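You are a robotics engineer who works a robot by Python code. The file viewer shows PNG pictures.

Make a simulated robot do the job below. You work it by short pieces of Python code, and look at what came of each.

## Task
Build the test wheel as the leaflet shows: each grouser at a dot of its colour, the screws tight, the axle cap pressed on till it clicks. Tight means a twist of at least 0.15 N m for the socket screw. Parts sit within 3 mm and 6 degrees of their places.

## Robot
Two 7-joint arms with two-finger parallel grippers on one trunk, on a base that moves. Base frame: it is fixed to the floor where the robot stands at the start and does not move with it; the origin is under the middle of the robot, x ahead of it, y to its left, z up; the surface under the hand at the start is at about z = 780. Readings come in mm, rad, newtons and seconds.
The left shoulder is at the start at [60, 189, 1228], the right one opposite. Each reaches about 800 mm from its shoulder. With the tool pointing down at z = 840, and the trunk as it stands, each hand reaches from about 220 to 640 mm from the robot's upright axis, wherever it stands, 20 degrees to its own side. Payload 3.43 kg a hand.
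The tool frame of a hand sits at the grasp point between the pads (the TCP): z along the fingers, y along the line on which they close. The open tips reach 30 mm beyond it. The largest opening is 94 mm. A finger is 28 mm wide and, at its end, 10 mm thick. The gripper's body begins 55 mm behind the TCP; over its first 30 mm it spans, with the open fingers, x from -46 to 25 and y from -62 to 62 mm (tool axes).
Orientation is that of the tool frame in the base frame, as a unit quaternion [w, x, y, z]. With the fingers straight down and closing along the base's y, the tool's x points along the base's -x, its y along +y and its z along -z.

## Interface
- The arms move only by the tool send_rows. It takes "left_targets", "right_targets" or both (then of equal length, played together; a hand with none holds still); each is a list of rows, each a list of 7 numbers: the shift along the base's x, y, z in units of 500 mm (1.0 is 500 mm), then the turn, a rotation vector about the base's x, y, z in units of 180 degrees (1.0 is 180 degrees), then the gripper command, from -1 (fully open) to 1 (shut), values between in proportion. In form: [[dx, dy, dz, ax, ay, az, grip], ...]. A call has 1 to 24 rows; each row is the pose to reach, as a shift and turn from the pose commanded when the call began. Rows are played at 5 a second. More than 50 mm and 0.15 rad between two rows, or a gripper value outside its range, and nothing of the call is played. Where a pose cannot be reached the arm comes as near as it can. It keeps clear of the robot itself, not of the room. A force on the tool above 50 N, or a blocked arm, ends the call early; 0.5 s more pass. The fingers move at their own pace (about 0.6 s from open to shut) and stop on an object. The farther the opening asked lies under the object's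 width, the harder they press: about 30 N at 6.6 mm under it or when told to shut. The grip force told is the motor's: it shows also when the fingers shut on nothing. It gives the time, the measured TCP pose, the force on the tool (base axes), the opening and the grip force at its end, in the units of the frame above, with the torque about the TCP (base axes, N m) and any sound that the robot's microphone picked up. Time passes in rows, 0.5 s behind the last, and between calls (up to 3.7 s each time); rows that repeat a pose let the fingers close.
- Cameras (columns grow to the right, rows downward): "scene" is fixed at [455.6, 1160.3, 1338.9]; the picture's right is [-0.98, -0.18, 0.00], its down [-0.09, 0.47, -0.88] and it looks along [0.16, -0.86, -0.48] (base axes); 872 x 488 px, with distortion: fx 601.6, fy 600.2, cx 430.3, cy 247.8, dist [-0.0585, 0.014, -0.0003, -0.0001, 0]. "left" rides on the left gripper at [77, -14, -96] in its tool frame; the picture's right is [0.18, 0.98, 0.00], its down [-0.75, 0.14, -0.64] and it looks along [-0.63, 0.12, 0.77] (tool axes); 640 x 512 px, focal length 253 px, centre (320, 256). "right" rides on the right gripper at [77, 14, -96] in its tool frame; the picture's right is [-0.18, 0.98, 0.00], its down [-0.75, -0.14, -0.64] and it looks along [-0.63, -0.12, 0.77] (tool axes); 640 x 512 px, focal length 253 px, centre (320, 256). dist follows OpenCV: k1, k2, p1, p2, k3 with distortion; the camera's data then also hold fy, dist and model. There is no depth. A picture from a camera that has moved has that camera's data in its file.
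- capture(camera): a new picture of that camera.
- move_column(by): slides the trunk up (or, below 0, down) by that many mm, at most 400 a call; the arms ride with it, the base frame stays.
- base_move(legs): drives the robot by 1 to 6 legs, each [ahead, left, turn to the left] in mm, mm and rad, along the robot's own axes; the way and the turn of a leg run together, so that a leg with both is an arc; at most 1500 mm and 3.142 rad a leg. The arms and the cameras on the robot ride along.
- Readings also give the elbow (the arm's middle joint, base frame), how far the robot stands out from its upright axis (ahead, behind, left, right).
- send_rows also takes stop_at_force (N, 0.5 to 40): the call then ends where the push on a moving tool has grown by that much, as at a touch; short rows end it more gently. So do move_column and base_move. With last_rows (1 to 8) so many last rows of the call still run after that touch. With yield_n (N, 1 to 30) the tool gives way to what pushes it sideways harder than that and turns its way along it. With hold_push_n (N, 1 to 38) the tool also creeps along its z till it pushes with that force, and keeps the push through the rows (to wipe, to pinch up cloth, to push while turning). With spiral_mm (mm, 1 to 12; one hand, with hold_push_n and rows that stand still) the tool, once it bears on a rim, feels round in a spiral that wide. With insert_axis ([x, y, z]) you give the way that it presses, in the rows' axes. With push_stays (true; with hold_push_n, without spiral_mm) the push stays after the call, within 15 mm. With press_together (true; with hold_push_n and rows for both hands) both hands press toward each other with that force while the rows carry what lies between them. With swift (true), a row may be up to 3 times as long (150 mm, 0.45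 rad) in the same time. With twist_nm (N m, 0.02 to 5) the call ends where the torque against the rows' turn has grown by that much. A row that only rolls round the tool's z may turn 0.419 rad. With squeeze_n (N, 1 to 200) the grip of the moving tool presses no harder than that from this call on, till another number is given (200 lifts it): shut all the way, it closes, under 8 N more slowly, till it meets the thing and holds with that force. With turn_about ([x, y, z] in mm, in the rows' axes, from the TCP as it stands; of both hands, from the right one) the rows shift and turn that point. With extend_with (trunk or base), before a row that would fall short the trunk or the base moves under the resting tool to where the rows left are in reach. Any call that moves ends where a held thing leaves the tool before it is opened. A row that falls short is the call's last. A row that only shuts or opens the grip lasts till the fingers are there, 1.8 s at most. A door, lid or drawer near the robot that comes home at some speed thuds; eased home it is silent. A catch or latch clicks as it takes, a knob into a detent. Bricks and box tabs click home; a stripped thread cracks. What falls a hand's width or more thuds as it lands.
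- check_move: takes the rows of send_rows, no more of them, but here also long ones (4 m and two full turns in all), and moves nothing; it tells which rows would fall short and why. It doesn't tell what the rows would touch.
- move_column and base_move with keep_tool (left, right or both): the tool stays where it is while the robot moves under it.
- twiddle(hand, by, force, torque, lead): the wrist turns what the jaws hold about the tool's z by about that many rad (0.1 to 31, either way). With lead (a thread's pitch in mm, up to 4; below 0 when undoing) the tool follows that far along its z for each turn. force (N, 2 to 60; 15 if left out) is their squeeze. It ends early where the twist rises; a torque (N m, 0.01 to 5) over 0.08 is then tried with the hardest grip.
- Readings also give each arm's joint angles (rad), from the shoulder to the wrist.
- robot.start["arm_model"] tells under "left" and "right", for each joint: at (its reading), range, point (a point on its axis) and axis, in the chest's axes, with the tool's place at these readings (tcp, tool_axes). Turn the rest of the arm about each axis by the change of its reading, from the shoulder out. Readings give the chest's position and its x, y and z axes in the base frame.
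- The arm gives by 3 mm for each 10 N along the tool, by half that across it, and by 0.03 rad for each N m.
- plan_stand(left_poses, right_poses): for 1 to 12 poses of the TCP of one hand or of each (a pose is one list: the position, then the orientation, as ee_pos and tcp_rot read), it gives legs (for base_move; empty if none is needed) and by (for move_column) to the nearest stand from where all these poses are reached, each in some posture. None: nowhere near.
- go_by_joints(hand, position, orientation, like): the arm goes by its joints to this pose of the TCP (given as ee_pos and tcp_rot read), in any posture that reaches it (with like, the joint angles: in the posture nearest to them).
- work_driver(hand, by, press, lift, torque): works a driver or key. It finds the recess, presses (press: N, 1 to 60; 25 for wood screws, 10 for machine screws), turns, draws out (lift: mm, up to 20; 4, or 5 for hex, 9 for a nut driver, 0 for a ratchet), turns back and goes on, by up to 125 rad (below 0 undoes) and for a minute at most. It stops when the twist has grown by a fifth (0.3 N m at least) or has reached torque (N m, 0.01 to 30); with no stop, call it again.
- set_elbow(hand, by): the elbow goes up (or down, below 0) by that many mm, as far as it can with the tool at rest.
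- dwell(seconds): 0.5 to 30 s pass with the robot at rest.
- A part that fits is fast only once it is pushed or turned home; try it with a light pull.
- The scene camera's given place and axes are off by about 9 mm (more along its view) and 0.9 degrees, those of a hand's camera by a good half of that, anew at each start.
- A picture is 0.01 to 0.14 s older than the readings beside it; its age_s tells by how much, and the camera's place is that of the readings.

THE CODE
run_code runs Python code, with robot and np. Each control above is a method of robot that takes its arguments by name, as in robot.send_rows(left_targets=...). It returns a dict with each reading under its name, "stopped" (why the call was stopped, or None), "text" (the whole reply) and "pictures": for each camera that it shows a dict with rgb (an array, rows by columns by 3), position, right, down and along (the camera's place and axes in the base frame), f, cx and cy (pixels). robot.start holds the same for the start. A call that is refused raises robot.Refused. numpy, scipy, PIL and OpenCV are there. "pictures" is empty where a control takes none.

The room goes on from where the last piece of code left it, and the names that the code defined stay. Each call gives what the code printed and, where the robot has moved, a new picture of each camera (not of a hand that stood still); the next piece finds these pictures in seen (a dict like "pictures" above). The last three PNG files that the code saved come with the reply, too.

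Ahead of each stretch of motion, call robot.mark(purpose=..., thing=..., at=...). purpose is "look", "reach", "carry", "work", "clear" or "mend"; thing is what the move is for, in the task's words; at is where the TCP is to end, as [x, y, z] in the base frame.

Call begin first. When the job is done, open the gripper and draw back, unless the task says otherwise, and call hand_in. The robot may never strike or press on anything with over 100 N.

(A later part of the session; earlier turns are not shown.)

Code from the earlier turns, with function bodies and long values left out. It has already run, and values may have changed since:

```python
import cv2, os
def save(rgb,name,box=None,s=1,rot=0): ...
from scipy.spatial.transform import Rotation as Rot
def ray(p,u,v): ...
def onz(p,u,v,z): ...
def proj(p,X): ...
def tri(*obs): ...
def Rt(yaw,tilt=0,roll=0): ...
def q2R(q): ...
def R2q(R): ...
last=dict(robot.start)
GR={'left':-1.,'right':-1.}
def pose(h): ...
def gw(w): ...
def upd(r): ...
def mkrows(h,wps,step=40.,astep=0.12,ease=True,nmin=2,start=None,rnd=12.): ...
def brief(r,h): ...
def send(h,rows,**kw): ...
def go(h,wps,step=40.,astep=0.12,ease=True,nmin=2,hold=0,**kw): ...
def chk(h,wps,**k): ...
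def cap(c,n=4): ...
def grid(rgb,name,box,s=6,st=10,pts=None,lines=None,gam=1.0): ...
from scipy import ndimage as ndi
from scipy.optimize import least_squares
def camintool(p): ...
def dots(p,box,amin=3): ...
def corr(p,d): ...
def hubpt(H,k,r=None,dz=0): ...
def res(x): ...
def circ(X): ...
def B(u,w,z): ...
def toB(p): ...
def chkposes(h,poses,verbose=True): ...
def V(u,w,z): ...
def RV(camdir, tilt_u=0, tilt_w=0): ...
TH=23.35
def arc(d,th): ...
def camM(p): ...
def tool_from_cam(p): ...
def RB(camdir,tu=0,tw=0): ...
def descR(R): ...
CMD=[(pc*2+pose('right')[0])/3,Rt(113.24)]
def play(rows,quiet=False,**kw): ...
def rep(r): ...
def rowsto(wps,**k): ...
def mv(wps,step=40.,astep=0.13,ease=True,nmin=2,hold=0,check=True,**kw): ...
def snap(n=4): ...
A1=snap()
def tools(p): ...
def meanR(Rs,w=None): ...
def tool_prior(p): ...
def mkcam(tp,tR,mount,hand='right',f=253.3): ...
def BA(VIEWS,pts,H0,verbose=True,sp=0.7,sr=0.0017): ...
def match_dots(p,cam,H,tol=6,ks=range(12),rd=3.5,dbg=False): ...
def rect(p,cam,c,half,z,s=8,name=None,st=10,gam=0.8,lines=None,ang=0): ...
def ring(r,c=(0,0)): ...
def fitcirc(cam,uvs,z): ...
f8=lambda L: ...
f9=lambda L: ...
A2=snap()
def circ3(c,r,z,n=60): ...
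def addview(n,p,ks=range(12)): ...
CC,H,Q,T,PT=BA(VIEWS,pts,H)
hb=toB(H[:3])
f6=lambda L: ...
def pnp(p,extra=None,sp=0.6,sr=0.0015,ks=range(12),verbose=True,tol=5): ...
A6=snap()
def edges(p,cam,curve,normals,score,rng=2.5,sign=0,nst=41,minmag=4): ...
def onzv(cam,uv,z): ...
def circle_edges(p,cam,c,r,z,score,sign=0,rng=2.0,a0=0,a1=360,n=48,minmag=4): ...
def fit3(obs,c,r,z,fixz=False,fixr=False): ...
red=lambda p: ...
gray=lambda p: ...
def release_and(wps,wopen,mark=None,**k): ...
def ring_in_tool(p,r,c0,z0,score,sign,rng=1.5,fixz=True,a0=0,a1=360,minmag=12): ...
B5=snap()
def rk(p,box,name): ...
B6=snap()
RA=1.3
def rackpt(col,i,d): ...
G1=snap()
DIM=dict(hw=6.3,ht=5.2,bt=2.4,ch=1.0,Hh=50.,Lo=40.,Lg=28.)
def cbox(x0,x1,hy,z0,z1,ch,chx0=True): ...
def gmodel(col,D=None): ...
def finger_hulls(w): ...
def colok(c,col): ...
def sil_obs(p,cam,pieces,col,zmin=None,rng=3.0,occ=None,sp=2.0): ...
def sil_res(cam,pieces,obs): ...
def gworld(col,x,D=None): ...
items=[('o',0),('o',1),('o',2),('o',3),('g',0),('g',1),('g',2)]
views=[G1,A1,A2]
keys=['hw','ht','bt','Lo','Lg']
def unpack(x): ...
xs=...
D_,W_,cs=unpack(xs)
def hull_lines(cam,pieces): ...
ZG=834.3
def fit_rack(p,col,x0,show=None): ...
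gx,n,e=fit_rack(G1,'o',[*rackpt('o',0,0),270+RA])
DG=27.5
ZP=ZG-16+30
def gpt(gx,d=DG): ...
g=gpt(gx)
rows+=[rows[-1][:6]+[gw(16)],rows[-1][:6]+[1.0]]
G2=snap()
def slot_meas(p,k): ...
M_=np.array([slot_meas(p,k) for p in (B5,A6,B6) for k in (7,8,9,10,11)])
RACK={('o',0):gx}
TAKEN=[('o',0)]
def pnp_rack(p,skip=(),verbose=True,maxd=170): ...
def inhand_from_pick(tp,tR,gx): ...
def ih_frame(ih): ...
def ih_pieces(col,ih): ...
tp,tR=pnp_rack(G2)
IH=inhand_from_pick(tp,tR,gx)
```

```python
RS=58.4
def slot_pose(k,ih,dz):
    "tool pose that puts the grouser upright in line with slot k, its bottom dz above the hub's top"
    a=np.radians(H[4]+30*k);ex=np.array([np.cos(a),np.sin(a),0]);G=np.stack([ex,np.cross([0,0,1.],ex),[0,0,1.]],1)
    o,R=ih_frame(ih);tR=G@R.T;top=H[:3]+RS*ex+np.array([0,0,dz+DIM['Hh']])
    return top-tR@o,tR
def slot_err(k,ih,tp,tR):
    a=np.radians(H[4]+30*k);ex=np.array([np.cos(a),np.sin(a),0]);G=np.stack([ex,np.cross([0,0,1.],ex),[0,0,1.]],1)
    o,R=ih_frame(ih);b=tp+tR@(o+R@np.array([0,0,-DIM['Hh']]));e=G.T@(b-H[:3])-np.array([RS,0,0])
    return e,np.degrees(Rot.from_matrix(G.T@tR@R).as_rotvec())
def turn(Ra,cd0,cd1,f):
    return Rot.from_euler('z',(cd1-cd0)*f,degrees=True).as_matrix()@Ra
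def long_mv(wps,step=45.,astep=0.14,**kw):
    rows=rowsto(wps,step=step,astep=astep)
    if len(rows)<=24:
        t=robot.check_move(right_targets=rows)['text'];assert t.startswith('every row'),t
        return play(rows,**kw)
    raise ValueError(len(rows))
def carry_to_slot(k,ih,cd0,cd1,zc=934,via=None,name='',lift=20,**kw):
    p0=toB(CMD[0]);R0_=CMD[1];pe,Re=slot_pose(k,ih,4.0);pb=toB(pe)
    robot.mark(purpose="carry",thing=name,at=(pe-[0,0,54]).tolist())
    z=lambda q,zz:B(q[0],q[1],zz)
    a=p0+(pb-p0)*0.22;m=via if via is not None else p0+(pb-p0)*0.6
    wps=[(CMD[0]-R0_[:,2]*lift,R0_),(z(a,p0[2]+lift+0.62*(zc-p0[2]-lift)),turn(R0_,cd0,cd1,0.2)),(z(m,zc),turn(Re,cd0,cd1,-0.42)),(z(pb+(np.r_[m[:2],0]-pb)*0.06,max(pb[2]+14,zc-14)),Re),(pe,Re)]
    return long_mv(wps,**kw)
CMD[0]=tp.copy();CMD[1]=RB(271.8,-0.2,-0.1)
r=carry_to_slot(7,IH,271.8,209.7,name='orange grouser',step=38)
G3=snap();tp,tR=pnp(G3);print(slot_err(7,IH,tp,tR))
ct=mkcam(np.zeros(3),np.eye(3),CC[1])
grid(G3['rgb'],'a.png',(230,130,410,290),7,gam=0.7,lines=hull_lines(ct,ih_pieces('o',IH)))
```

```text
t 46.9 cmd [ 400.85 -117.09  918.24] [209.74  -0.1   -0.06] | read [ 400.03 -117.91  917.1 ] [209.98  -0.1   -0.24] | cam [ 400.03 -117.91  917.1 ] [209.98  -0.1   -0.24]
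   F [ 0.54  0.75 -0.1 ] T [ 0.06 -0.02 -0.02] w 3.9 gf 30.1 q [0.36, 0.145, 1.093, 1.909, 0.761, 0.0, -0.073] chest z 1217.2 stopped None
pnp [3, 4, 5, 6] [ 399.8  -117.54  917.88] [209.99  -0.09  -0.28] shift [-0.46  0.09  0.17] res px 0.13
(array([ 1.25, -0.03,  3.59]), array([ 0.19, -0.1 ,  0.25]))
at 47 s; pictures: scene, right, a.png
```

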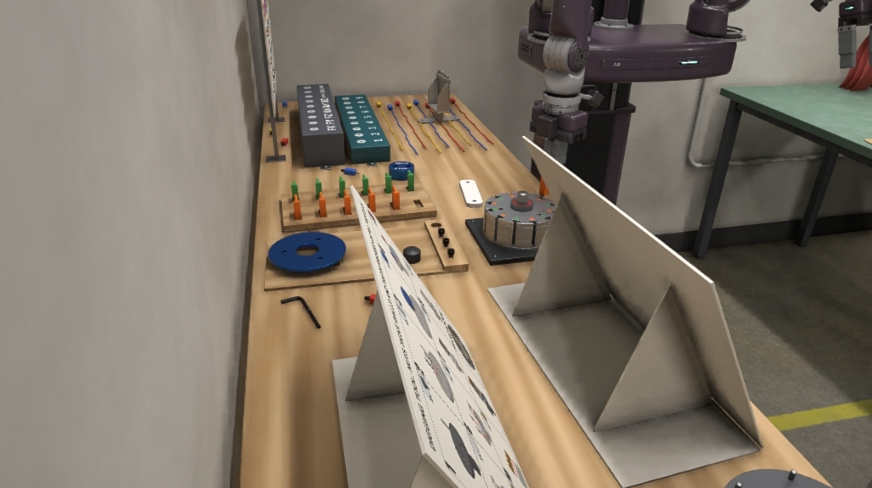

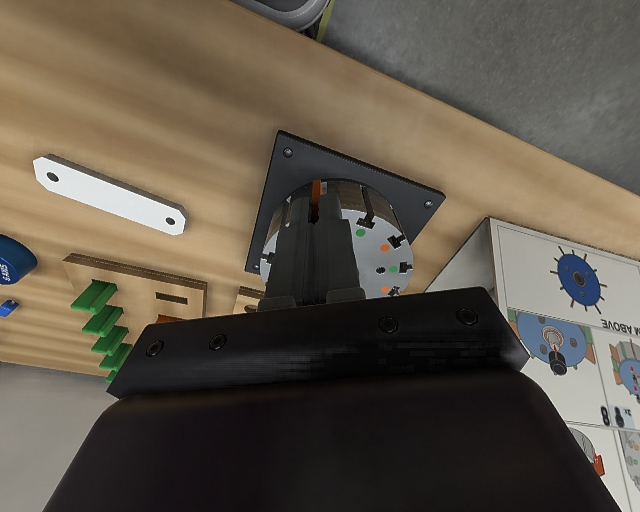

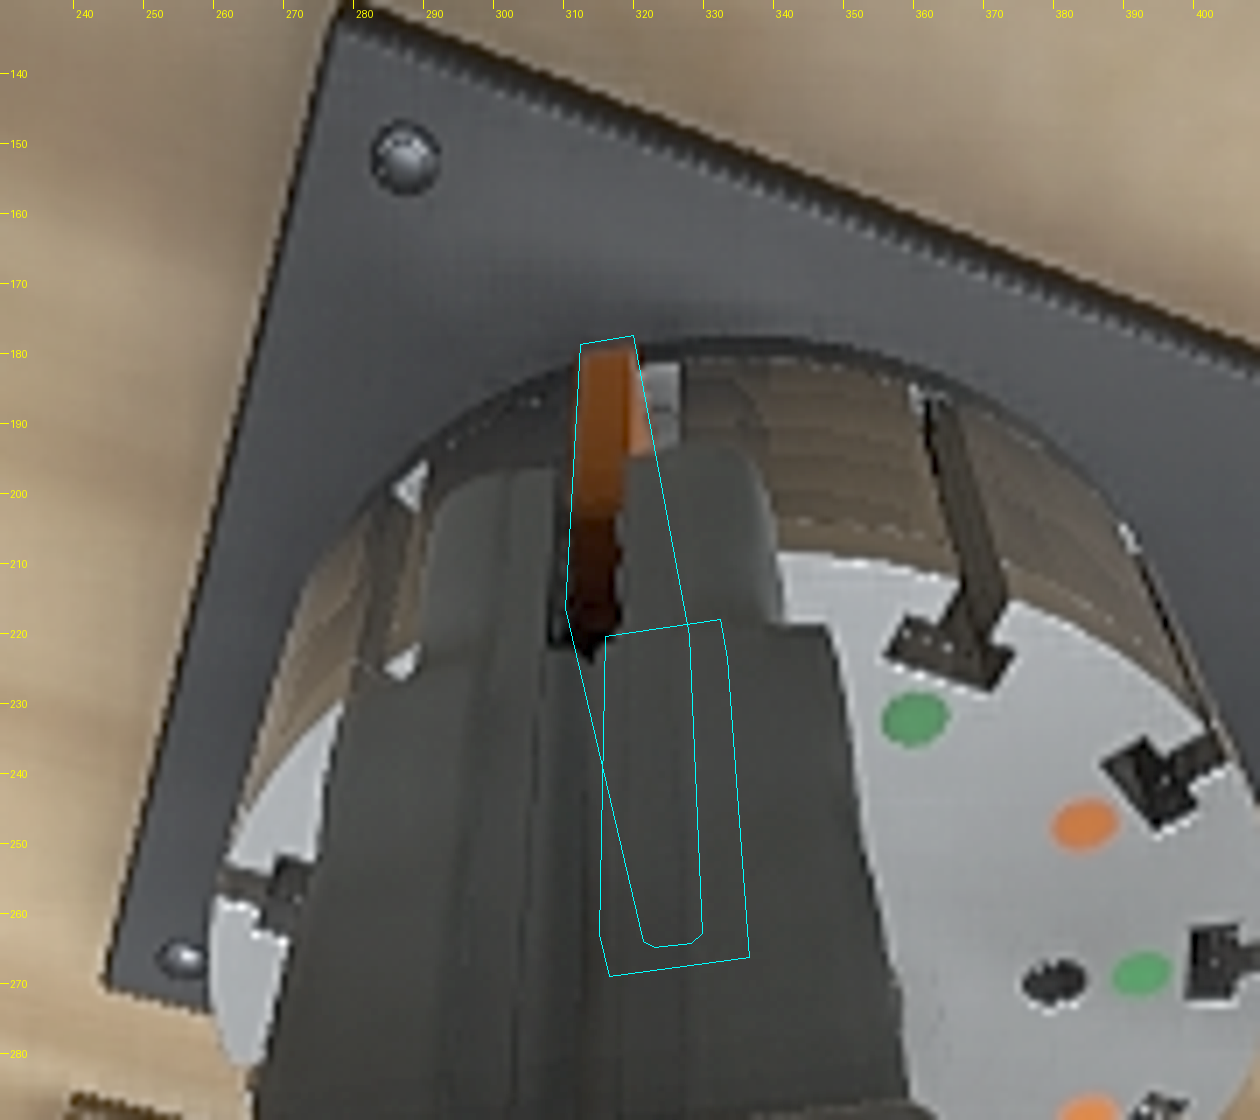

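```python
def insert(k,ih,tp,tR,name,depth=54.5,f=12,frot=0.5):
    e,rv=slot_err(k,ih,tp,tR)
    pe,Re=slot_pose(k,ih,1.8);Rn=meanR([tR,Re],[1-frot,frot])
    o,R=ih_frame(ih);bl=o+R@np.array([0,0,-DIM['Hh']]);pe=pe+Re@bl-Rn@bl
    CMD[0]=tp.copy();dR=Rn@tR.T;Rn2=dR@CMD[1]
    pf=pe-np.array([0,0,depth+1.8])
    robot.mark(purpose="carry",thing=name,at=pf.tolist())
    rows=rowsto([(pe,Rn2)],step=5,ease=False,nmin=1)
    n=12;rows+=[[*((pe+(pf-pe)*(i+1)/n-CMD[0])/500).tolist(),*rows[-1][3:]] for i in range(n)]
    r=play(rows,stop_at_force=f)
    p=snap();tp,tR=pnp(p);e,rv=slot_err(k,ih,tp,tR);print('slot err',e,rv)
    return r,p,tp,tR,e
r,G4,tp,tR,e=insert(7,IH,tp,tR,'orange grouser')
```

```text
t 48.3 cmd [ 400.88 -117.02  859.76] [209.62  -0.1    0.05] | read [ 402.28 -115.72  911.9 ] [209.99   0.12  -0.11] | cam [ 402.28 -115.72  911.9 ] [209.99   0.12  -0.11]
   F [0.86 1.48 1.3 ] T [ 0.05 -0.04  0.  ] w 3.9 gf 29.8 q [0.367, 0.147, 1.122, 1.874, 0.756, -0.002, -0.075] chest z 1217.1 stopped stopped in row 4 (right hand): the force on the tool changed by as much as was asked; the commanded pose now lies on the row's line, as far along as the tool got
  >> stopped in row 4 (right hand): the force on the tool changed by as much as was asked; the commanded pose now lies on the row's line, as far along as the tool got
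pnp [3, 4, 5, 6] [ 402.18 -115.58  912.72] [209.99   0.07  -0.11] shift [-0.19  0.12  0.04] res px 0.07
slot err [-2.03 -0.62 -1.46] [0.13 0.12 0.25]
at 48 s; pictures: scene, right
```

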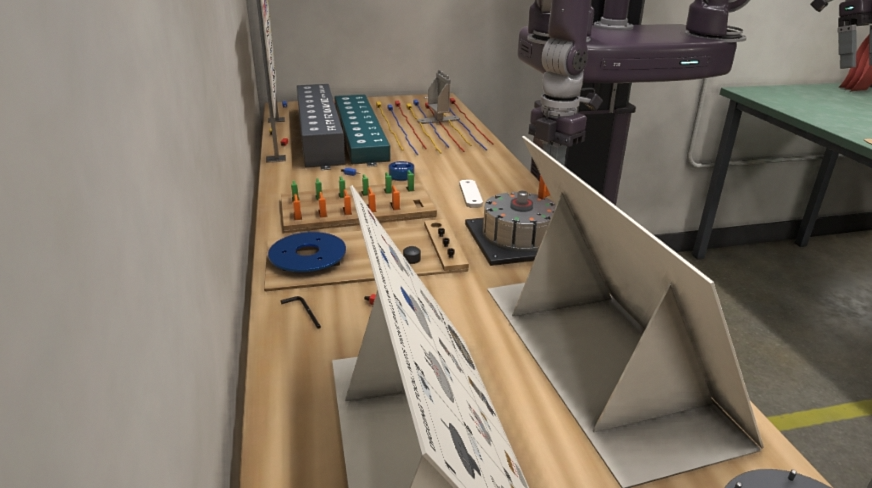

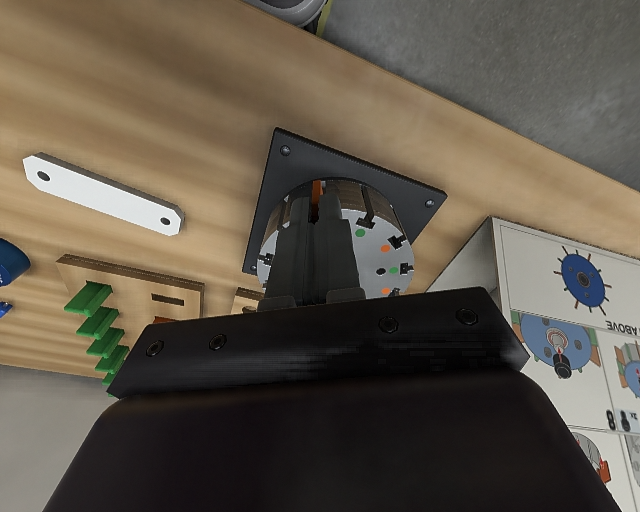

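```python
def hub_lines(cam):
    L=[proj(cam,circ3(hb,70,hb[2],120))]
    for k in range(12):
        a=np.radians(H[4]+30*k);er=np.array([np.cos(a),np.sin(a),0]);et=np.array([-np.sin(a),np.cos(a),0])
        L.append(proj(cam,[H[:3]+r_*er+t*et for r_,t in [(70,3.3),(64.2,3.3),(64.2,7),(57.6,7),(57.6,-7),(64.2,-7),(64.2,-3.3),(70,-3.3)]]))
    return L
a=np.radians(H[4]+210);er=np.array([np.cos(a),np.sin(a),0]);et=np.array([-np.sin(a),np.cos(a),0])
grid(G4['rgb'],'a.png',(250,165,420,300),10,gam=0.6,lines=hull_lines(ct,ih_pieces('o',IH))+hub_lines(G4['cam'])+[proj(G4['cam'],[H[:3]+70*er+3.3*et-[0,0,z] for z in (0,48)]+[H[:3]+70*er-3.3*et-[0,0,z] for z in (48,0)])])
W=np.concatenate([p['rgb'][170:230,295:340] for p in (G3,G4)],1);grid(W,'b.png',(0,0,90,60),16,gam=0.6,st=5)
```

```text
at 48 s; pictures: a.png, b.png
```

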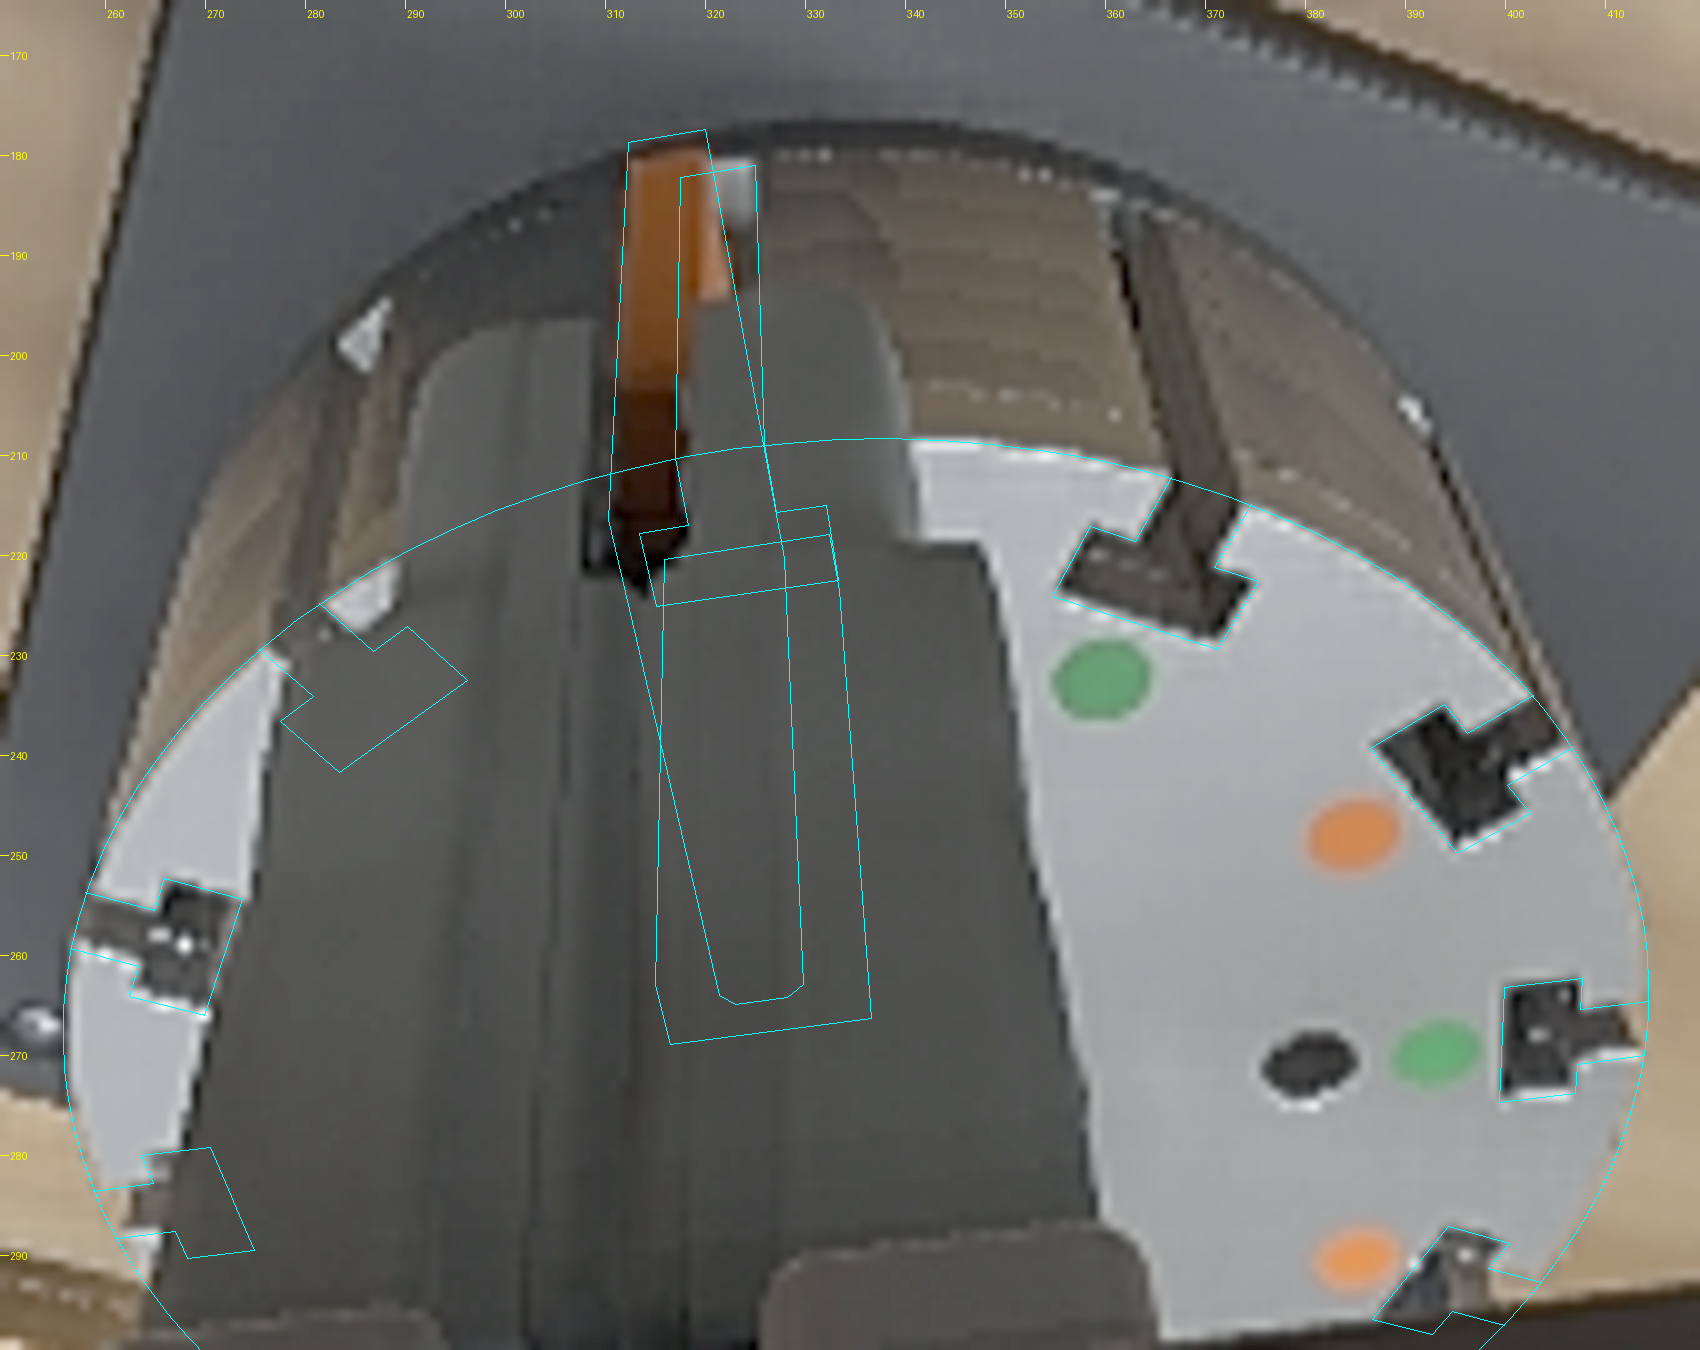

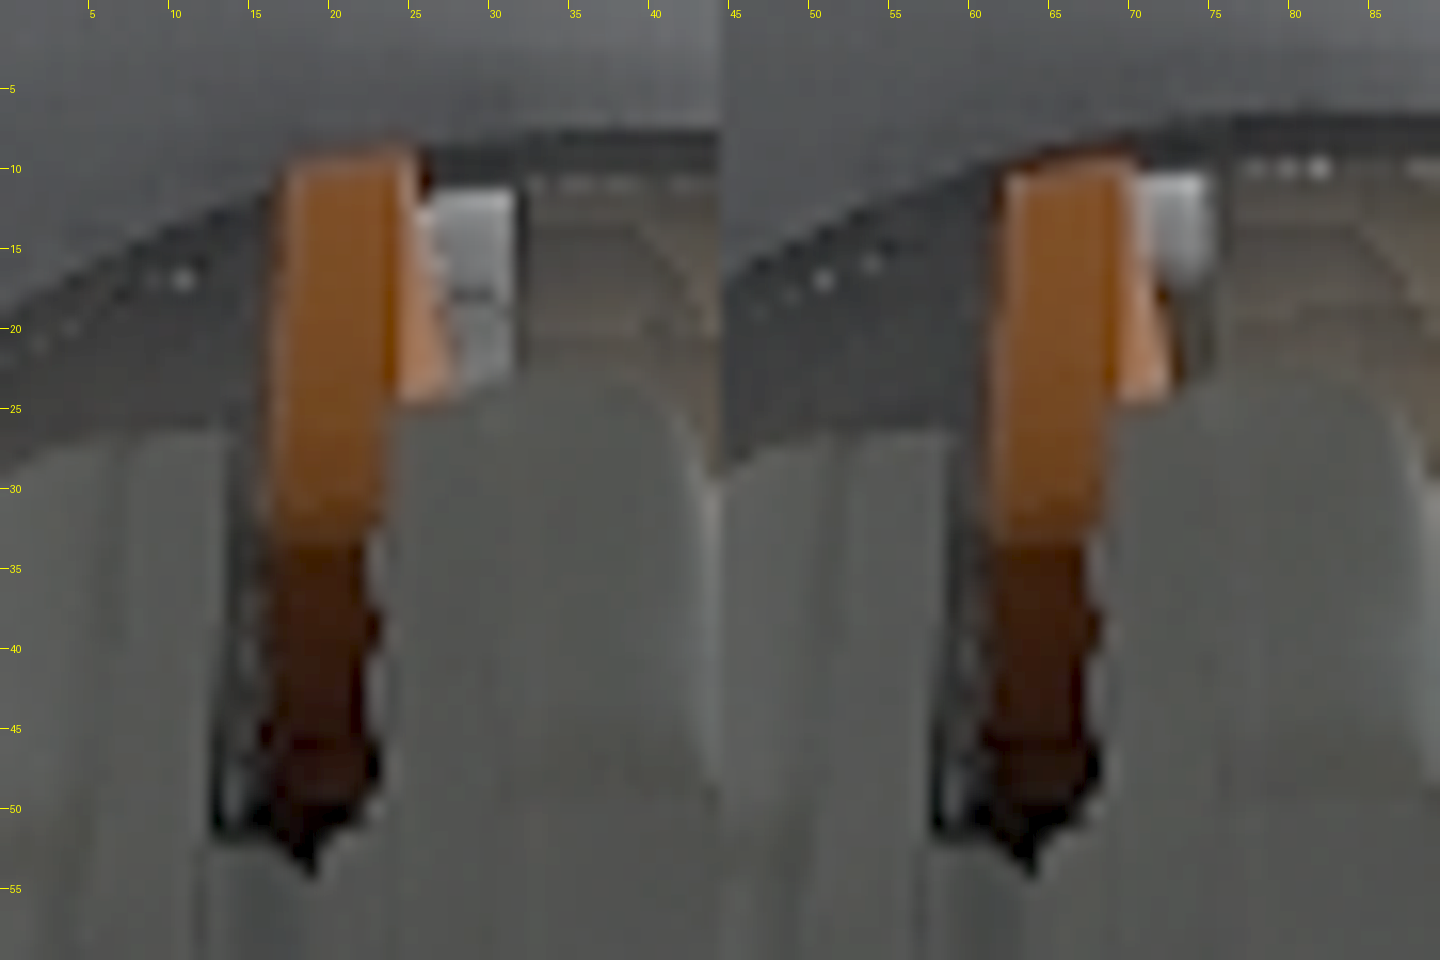

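```python
robot.mark(purpose="mend",thing="orange grouser",at=(tp-[0,0,50]).tolist())
CMD[0]=tp.copy()
d=1.6*er+0.5*et+np.array([0,0,1.5])
r=play([[*(np.array([0,0,1.2])/500).tolist(),0,0,0,1.0],[*(d/500).tolist(),0,0,0,1.0]])
G5=snap();tp,tR=pnp(G5);print(slot_err(7,IH,tp,tR))
```

```text
t 49.3 cmd [ 401.04 -116.81  914.22] [209.62  -0.1    0.05] | read [ 400.51 -118.55  913.5 ] [209.99   0.12  -0.11] | cam [ 400.51 -118.55  913.5 ] [209.99   0.12  -0.11]
   F [-0.22 -0.01  0.  ] T [-0.01  0.01  0.04] w 3.9 gf 29.9 q [0.363, 0.134, 1.129, 1.88, 0.757, -0.002, -0.073] chest z 1217.2 stopped None
pnp [3, 4, 5, 6] [ 400.54 -117.61  913.82] [209.97   0.06  -0.11] shift [-0.25  0.26  0.37] res px 0.08
(array([ 0.41,  0.32, -0.37]), array([0.12, 0.11, 0.22]))
at 49 s; pictures: scene
```

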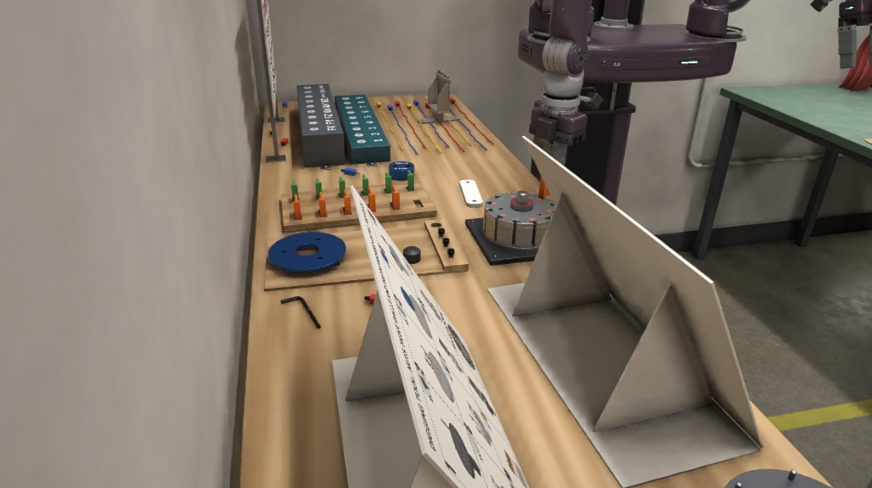

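```python
CMD[0]=tp.copy()
robot.mark(purpose="carry",thing="orange grouser",at=(tp-[0,0,51]).tolist())
dzs=[2,4.5]+list(np.linspace(9,54.5,10))
r=play([[0,0,-z/500,0,0,0,1.0] for z in dzs],stop_at_force=10)
G6=snap();tp,tR=pnp(G6);print(slot_err(7,IH,tp,tR))
```

```text
t 52.5 cmd [ 400.54 -117.61  859.32] [209.62  -0.1    0.05] | read [ 399.98 -117.01  862.5 ] [209.99   0.12  -0.11] | cam [ 399.98 -117.01  862.5 ] [209.99   0.12  -0.11]
   F [ 0.88  0.27 -0.6 ] T [-0.02  0.01  0.03] w 3.9 gf 29.6 q [0.36, 0.159, 1.417, 1.569, 0.75, -0.002, -0.063] chest z 1217.1 stopped stopped in row 12 (right hand): the force on the tool changed by as much as was asked; the commanded pose now lies on the row's line, as far along as the tool got
  >> stopped in row 12 (right hand): the force on the tool changed by as much as was asked; the commanded pose now lies on the row's line, as far along as the tool got
pnp [6] [ 400.21 -117.22  862.98] [209.96   0.05  -0.19] shift [ 0.35 -0.33  0.06] res px 0.03
(array([  0.55,  -0.1 , -51.23]), array([0.19, 0.06, 0.22]))
at 52 s; pictures: scene, right
```

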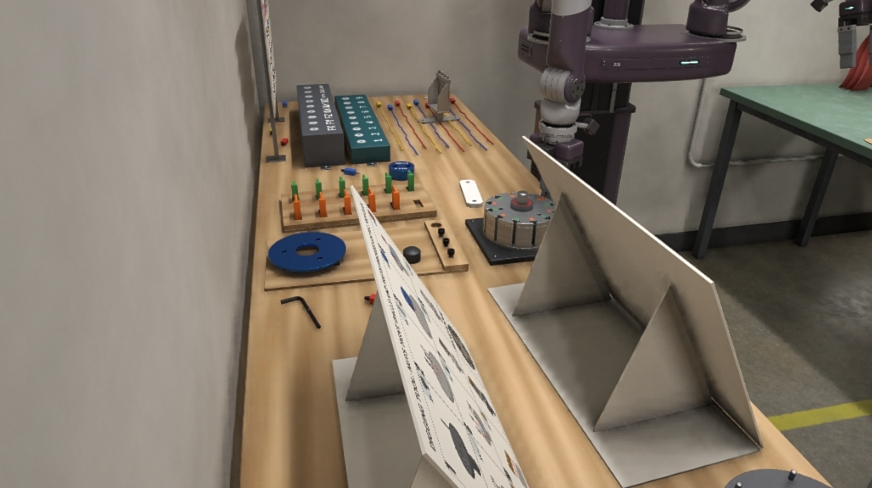

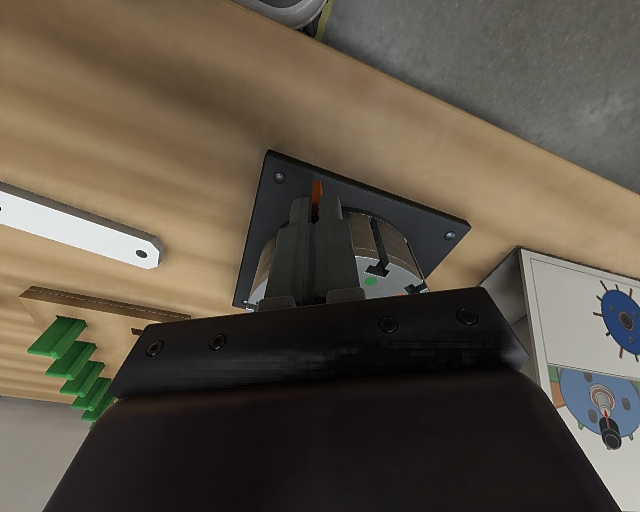

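```python
DIM['Hh']=49.0
def to_rack(col,i,cd0,cd1,name,zc=905,via=None,tilt=0,wopen=17,rise=26,zh=876):
    gx=RACK[col,i];g=gpt(gx);p0=toB(CMD[0]);R0_=CMD[1];Re=RB(cd1,tilt);pe=B(*g,ZP)-Re[:,2]*(zh-ZP);pb=toB(pe)
    robot.mark(purpose="clear",thing=name[0],at=(CMD[0]+[0,0,rise]).tolist())
    r=play([[0,0,0,0,0,0,gw(wopen)]]+[[0,0,z/500,0,0,0,gw(wopen)] for z in (rise*.4,rise)]) if False else None
    robot.mark(purpose="reach",thing=name[1],at=B(*g,ZP).tolist())
    a=p0+(pb-p0)*0.15;m=via if via is not None else p0+(pb-p0)*0.55;z=lambda q,zz:B(q[0],q[1],zz)
    GR['right']=gw(wopen)
    wps=[(CMD[0]+[0,0,rise],R0_,gw(wopen)),(z(a,zc),turn(R0_,cd0,cd1,0.15),gw(22)),(z(m,zc),turn(RB(cd1,tilt*.5),cd0,cd1,-0.45),gw(30)),(pe-Re[:,2]*16,Re,gw(30)),(pe,Re,gw(30))]
    rows=[[0,0,0,0,0,0,gw(wopen)]]+rowsto(wps,step=44,astep=0.14);assert len(rows)<=24,len(rows)
    t=robot.check_move(right_targets=rows)['text'];assert t.startswith('every row'),t
    r=play(rows);p=snap();tp,tR=pnp_rack(p);x,n,e=fit_rack(p,col,gx,show='a.png');print('grouser',x,n,e,'map',gx)
    return p,tp,tR,x
def pick(col,i,gx,tp,cd,tilt=0):
    CMD[0]=tp.copy();g=gpt(gx);Re=RB(cd,tilt);pe=B(*g,ZP)
    if tilt: pe=B(*g,ZP-22)-Re[:,2]*22
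    rows=rowsto([(pe-Re[:,2]*16,Re,gw(24)),(pe,Re,gw(20))],step=14);rows+=[rows[-1][:6]+[gw(16)],rows[-1][:6]+[1.0]]
    t=robot.check_move(right_targets=rows)['text'];assert t.startswith('every row'),t
    r=play(rows);TAKEN.append((col,i));p=snap();tp,tR=pnp_rack(p);return p,tp,tR,inhand_from_pick(tp,tR,gx)
CMD[0]=tp.copy();CMD[1]=RB(209.7,0.0,-0.1)
G7,tp,tR,gx=to_rack('o',1,209.7,271.3,('orange grouser','orange grouser'))
```

```text
t 55.6 cmd [ 688.36 -250.07  876.  ] [271.3   0.   -0. ] | read [ 688.48 -250.82  875.4 ] [271.4   -0.35  -0.1 ] | cam [ 688.48 -250.82  875.4 ] [271.4   -0.35  -0.1 ]
   F [-0.16 -0.37  0.4 ] T [ 0.01 -0.   -0.01] w 29.8 gf 0.0 q [1.381, 0.733, 0.651, 1.494, -0.002, 0.269, -1.405] chest z 1219.3 stopped None
rackpnp 499 [ 688.05 -251.09  875.01] [271.35  -0.32  -0.11] shift [-0.87 -0.15 -0.48]
grouser [ 688.02 -222.5   271.57] 45 0.13 map [ 687.76 -222.57  271.25]
at 56 s; pictures: scene, right, a.png
```

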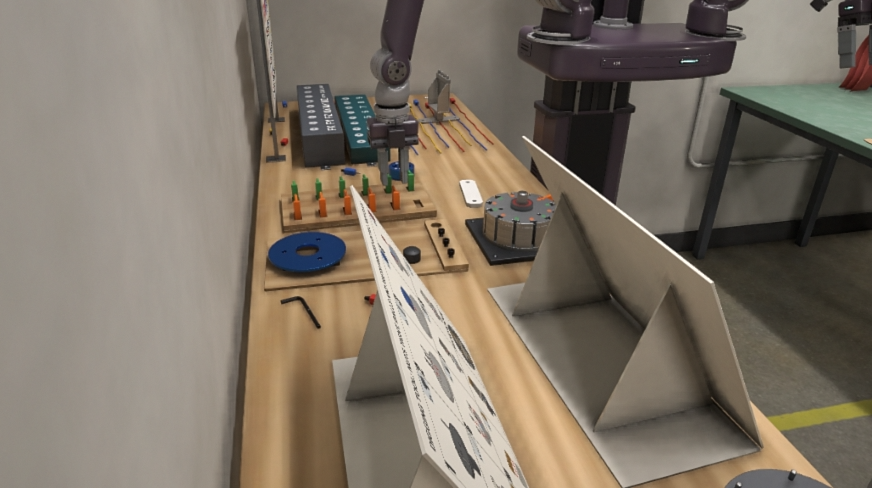

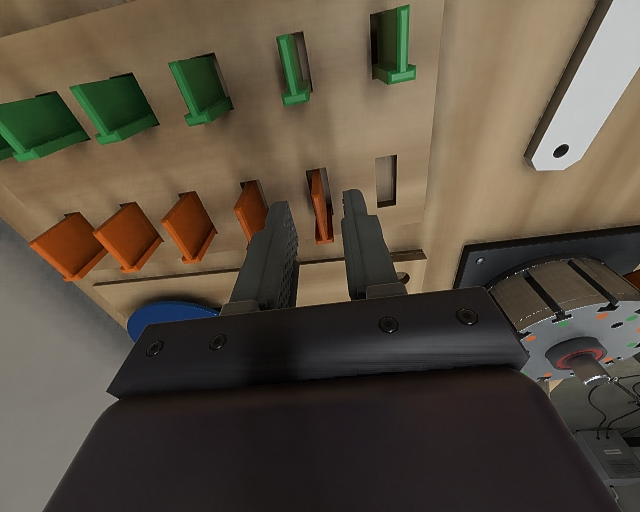

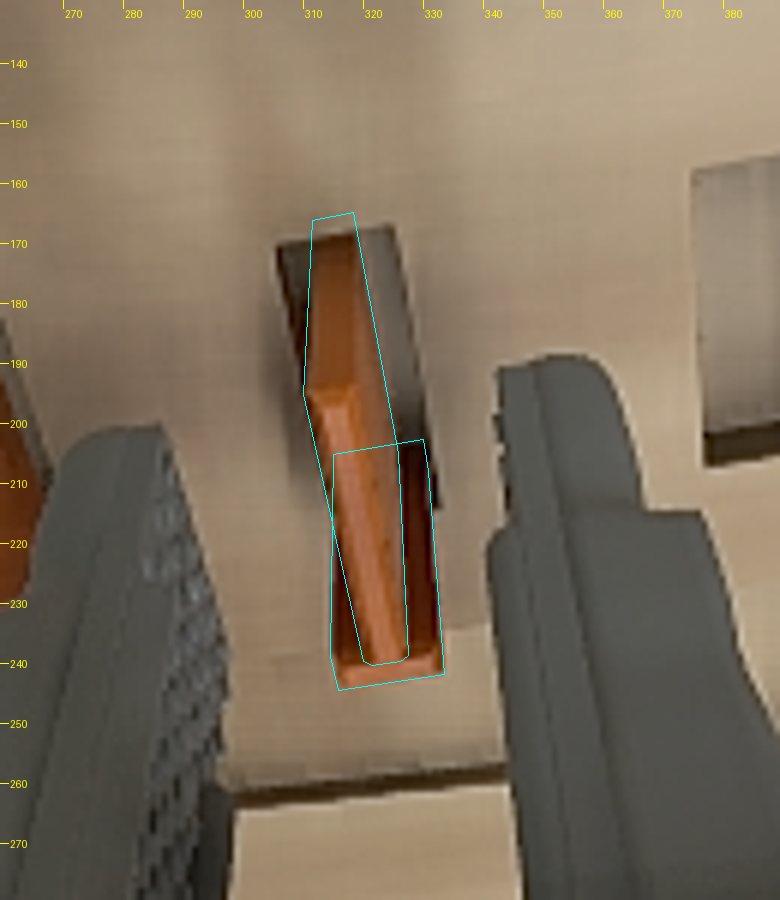

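```python
for k in [('o',4),('o',5),('g',3),('g',4)]:
    x,n,e=fit_rack(G7,k[0],RACK[k]);print(k,x,n,e,RACK[k])
p,tp,tR,IH=pick('o',1,gx,tp,271.3)
assert 3<last['right_width']<5
CMD[0]=tp.copy()
r=carry_to_slot(5,IH,271.3,149.7,zc=955,via=np.array([500,-125,0]),name='orange grouser',step=42)
G8=snap();tp,tR=pnp(G8);print(slot_err(5,IH,tp,tR))
grid(G8['rgb'],'a.png',(230,150,430,310),7,gam=0.6,lines=hull_lines(ct,ih_pieces('o',IH))+hub_lines(G8['cam']))
```

```text
('o', 4) [ 837.99 -218.55  271.22] 51 0.05 [ 837.82 -218.79  271.3 ]
('o', 5) [ 887.96 -217.33  271.39] 71 0.05 [ 887.8  -217.57  271.3 ]
('g', 3) [ 789.83 -305.82  271.07] 86 0.08 [ 789.82 -305.82  271.3 ]
('g', 4) [ 840.23 -304.62  270.3 ] 57 0.09 [ 839.8 -304.6  271.3]
t 57.5 cmd [ 688.77 -249.99  848.3 ] [271.3   0.    0. ] | read [ 690.57 -249.76  848.7 ] [271.4    0.    -0.41] | cam [ 690.57 -249.76  848.7 ] [271.4    0.    -0.41]
   F [0.48 1.1  0.4 ] T [-0.05 -0.03  0.01] w 4.0 gf 29.7 q [1.377, 0.815, 0.66, 1.438, -0.024, 0.229, -1.377] chest z 1219.3 stopped None
rackpnp 493 [ 689.37 -250.15  848.26] [271.34  -0.02  -0.37] shift [-0.36 -0.23 -0.9 ]
in hand: origin [-27.77   0.69  13.79] dir [ 1.   -0.    0.01] down [-0.01 -0.    1.  ]
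t 61.7 cmd [401.34 -30.96 916.55] [149.74  -0.32   0.18] | read [400.82 -29.04 915.4 ] [149.88  -0.26   0.26] | cam [400.82 -29.04 915.4 ] [149.88  -0.26   0.26]
   F [0.66 0.26 0.  ] T [-0.02 -0.01 -0.01] w 4.0 gf 29.9 q [0.267, 0.532, 0.627, 1.894, 0.063, 0.086, 1.768] chest z 1217.9 stopped None
pnp [1, 2, 3, 4] [401.06 -31.22 916.82] [149.89  -0.21   0.22] shift [ 0.01 -1.68  0.88] res px 0.07
(array([0.03, 0.21, 4.31]), array([-0.08,  0.07,  0.14]))
at 62 s; pictures: scene, right, a.png
```

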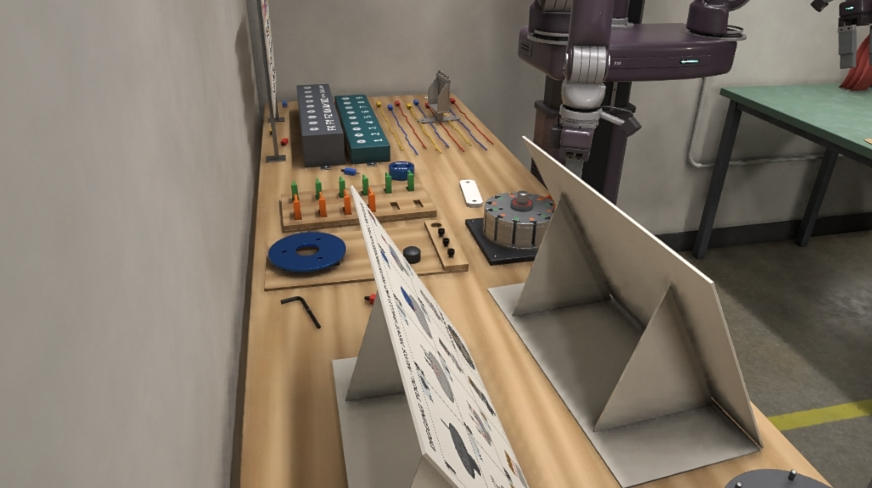

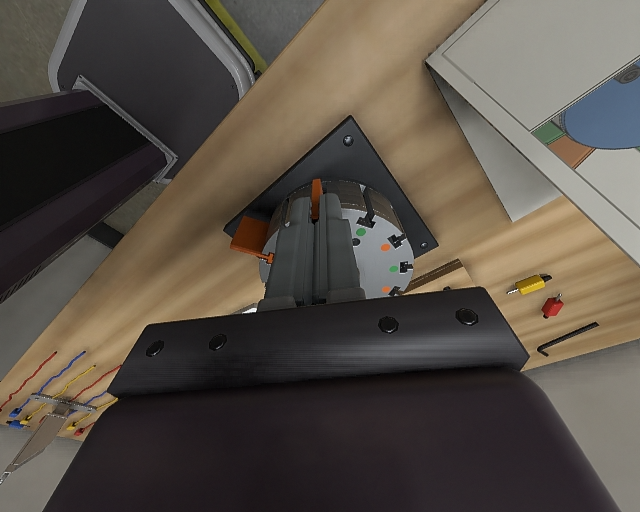

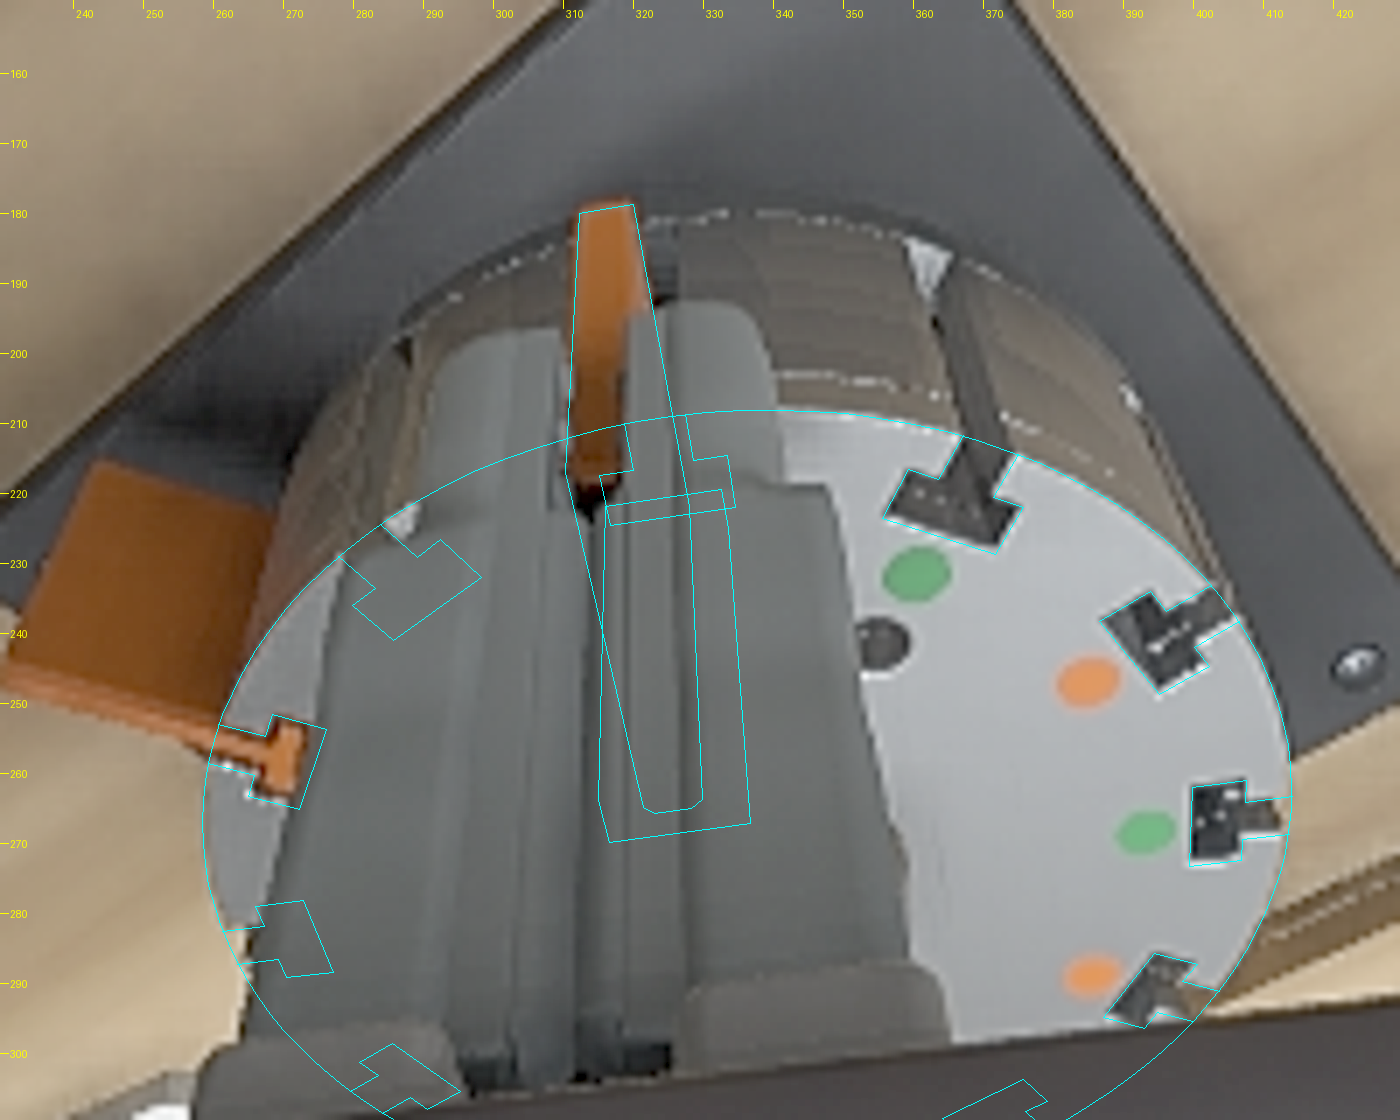

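```python
def down(k,ih,tp,name,f=10,d=(0,0)):
    e,_=slot_err(k,ih,tp,TRL[0]);a=np.radians(H[4]+30*k);er=np.array([np.cos(a),np.sin(a),0]);et=np.array([-np.sin(a),np.cos(a),0]);dl=d[0]*er+d[1]*et
    CMD[0]=tp.copy();tot=e[2]+54
    robot.mark(purpose="carry",thing=name,at=(tp+dl-[0,0,tot-4]).tolist())
    dzs=[2.5,5.5]+list(np.linspace(10,tot,11))
    r=play([[*((dl-[0,0,z])/500).tolist(),0,0,0,1.0] for z in dzs],stop_at_force=f)
    p=snap();tp,tR=pnp(p);TRL[0]=tR;e,rv=slot_err(k,ih,tp,tR);print('slot err',e,rv)
    return p,tp,tR,e
TRL=[tR]
G9,tp,tR,e=down(5,IH,tp,'orange grouser')
```

```text
t 65.1 cmd [401.06 -31.22 858.51] [149.74  -0.32   0.18] | read [401.72 -30.74 862.1 ] [149.88  -0.31   0.15] | cam [401.72 -30.74 862.1 ] [149.88  -0.31   0.15]
   F [ 2.12 -1.13 -0.3 ] T [-0.02 -0.    0.02] w 4.0 gf 30.1 q [0.267, 0.637, 0.784, 1.691, 0.182, 0.03, 1.646] chest z 1217.9 stopped stopped in row 13 (right hand): the force on the tool changed by as much as was asked; the commanded pose now lies on the row's line, as far along as the tool got
  >> stopped in row 13 (right hand): the force on the tool changed by as much as was asked; the commanded pose now lies on the row's line, as far along as the tool got
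pnp [4] [401.7  -30.64 862.42] [149.89  -0.32   0.19] shift [-0.14  0.28 -0.27] res px 0.03
slot err [ -0.15  -0.54 -50.12] [-0.   -0.    0.15]
at 65 s; pictures: scene, right
```

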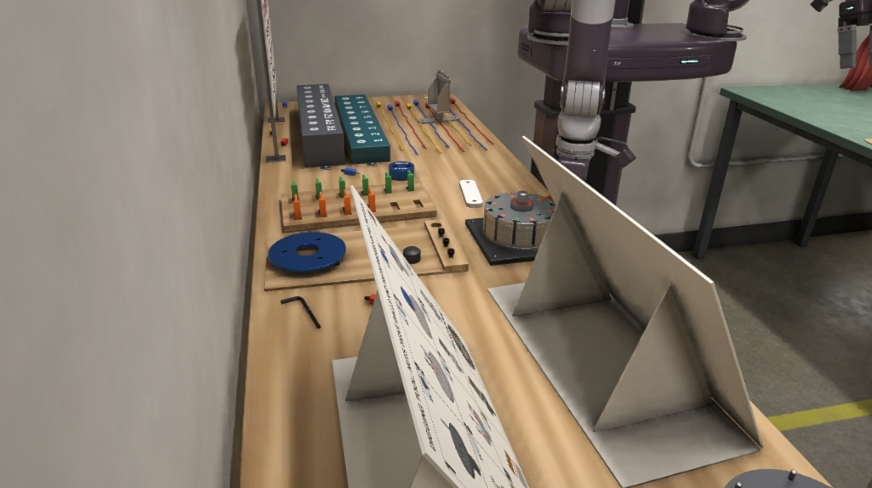

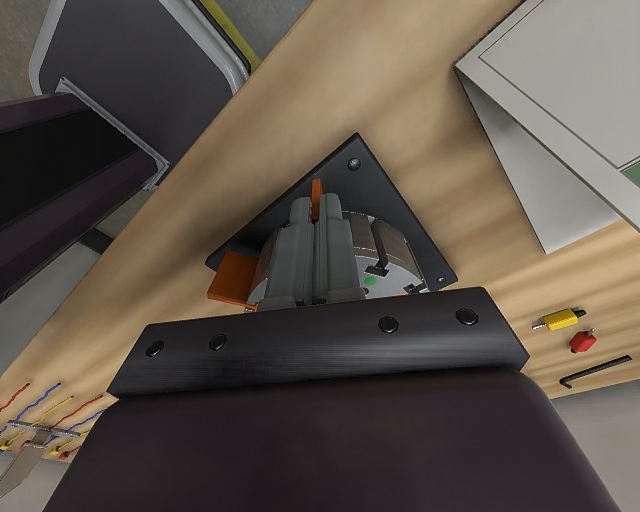

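```python
CMD[0]=tp.copy()
p,tp,tR,gx=to_rack('o',2,149.7,91.3,('orange grouser','orange grouser'),zc=922,rise=34)
Gp=p
```

```text
t 68.7 cmd [ 738.29 -248.82  876.  ] [91.3 -0.  -0. ] | read [ 737.99 -250.41  875.9 ] [91.4  -0.35 -0.1 ] | cam [ 737.99 -250.41  875.9 ] [91.4  -0.35 -0.1 ]
   F [ 0.32 -0.03  0.  ] T [0.02 0.01 0.03] w 30.0 gf 0.0 q [1.4, 0.897, 0.461, 1.393, 0.002, 0.396, 1.714] chest z 1219.6 stopped None
rackpnp 455 [ 738.5  -249.66  876.57] [91.48 -0.44  0.03] shift [-0.64  0.8   0.16]
grouser [ 737.64 -221.34  271.63] 51 0.25 map [ 737.82 -221.32  270.98]
at 69 s; pictures: scene, right, a.png
```

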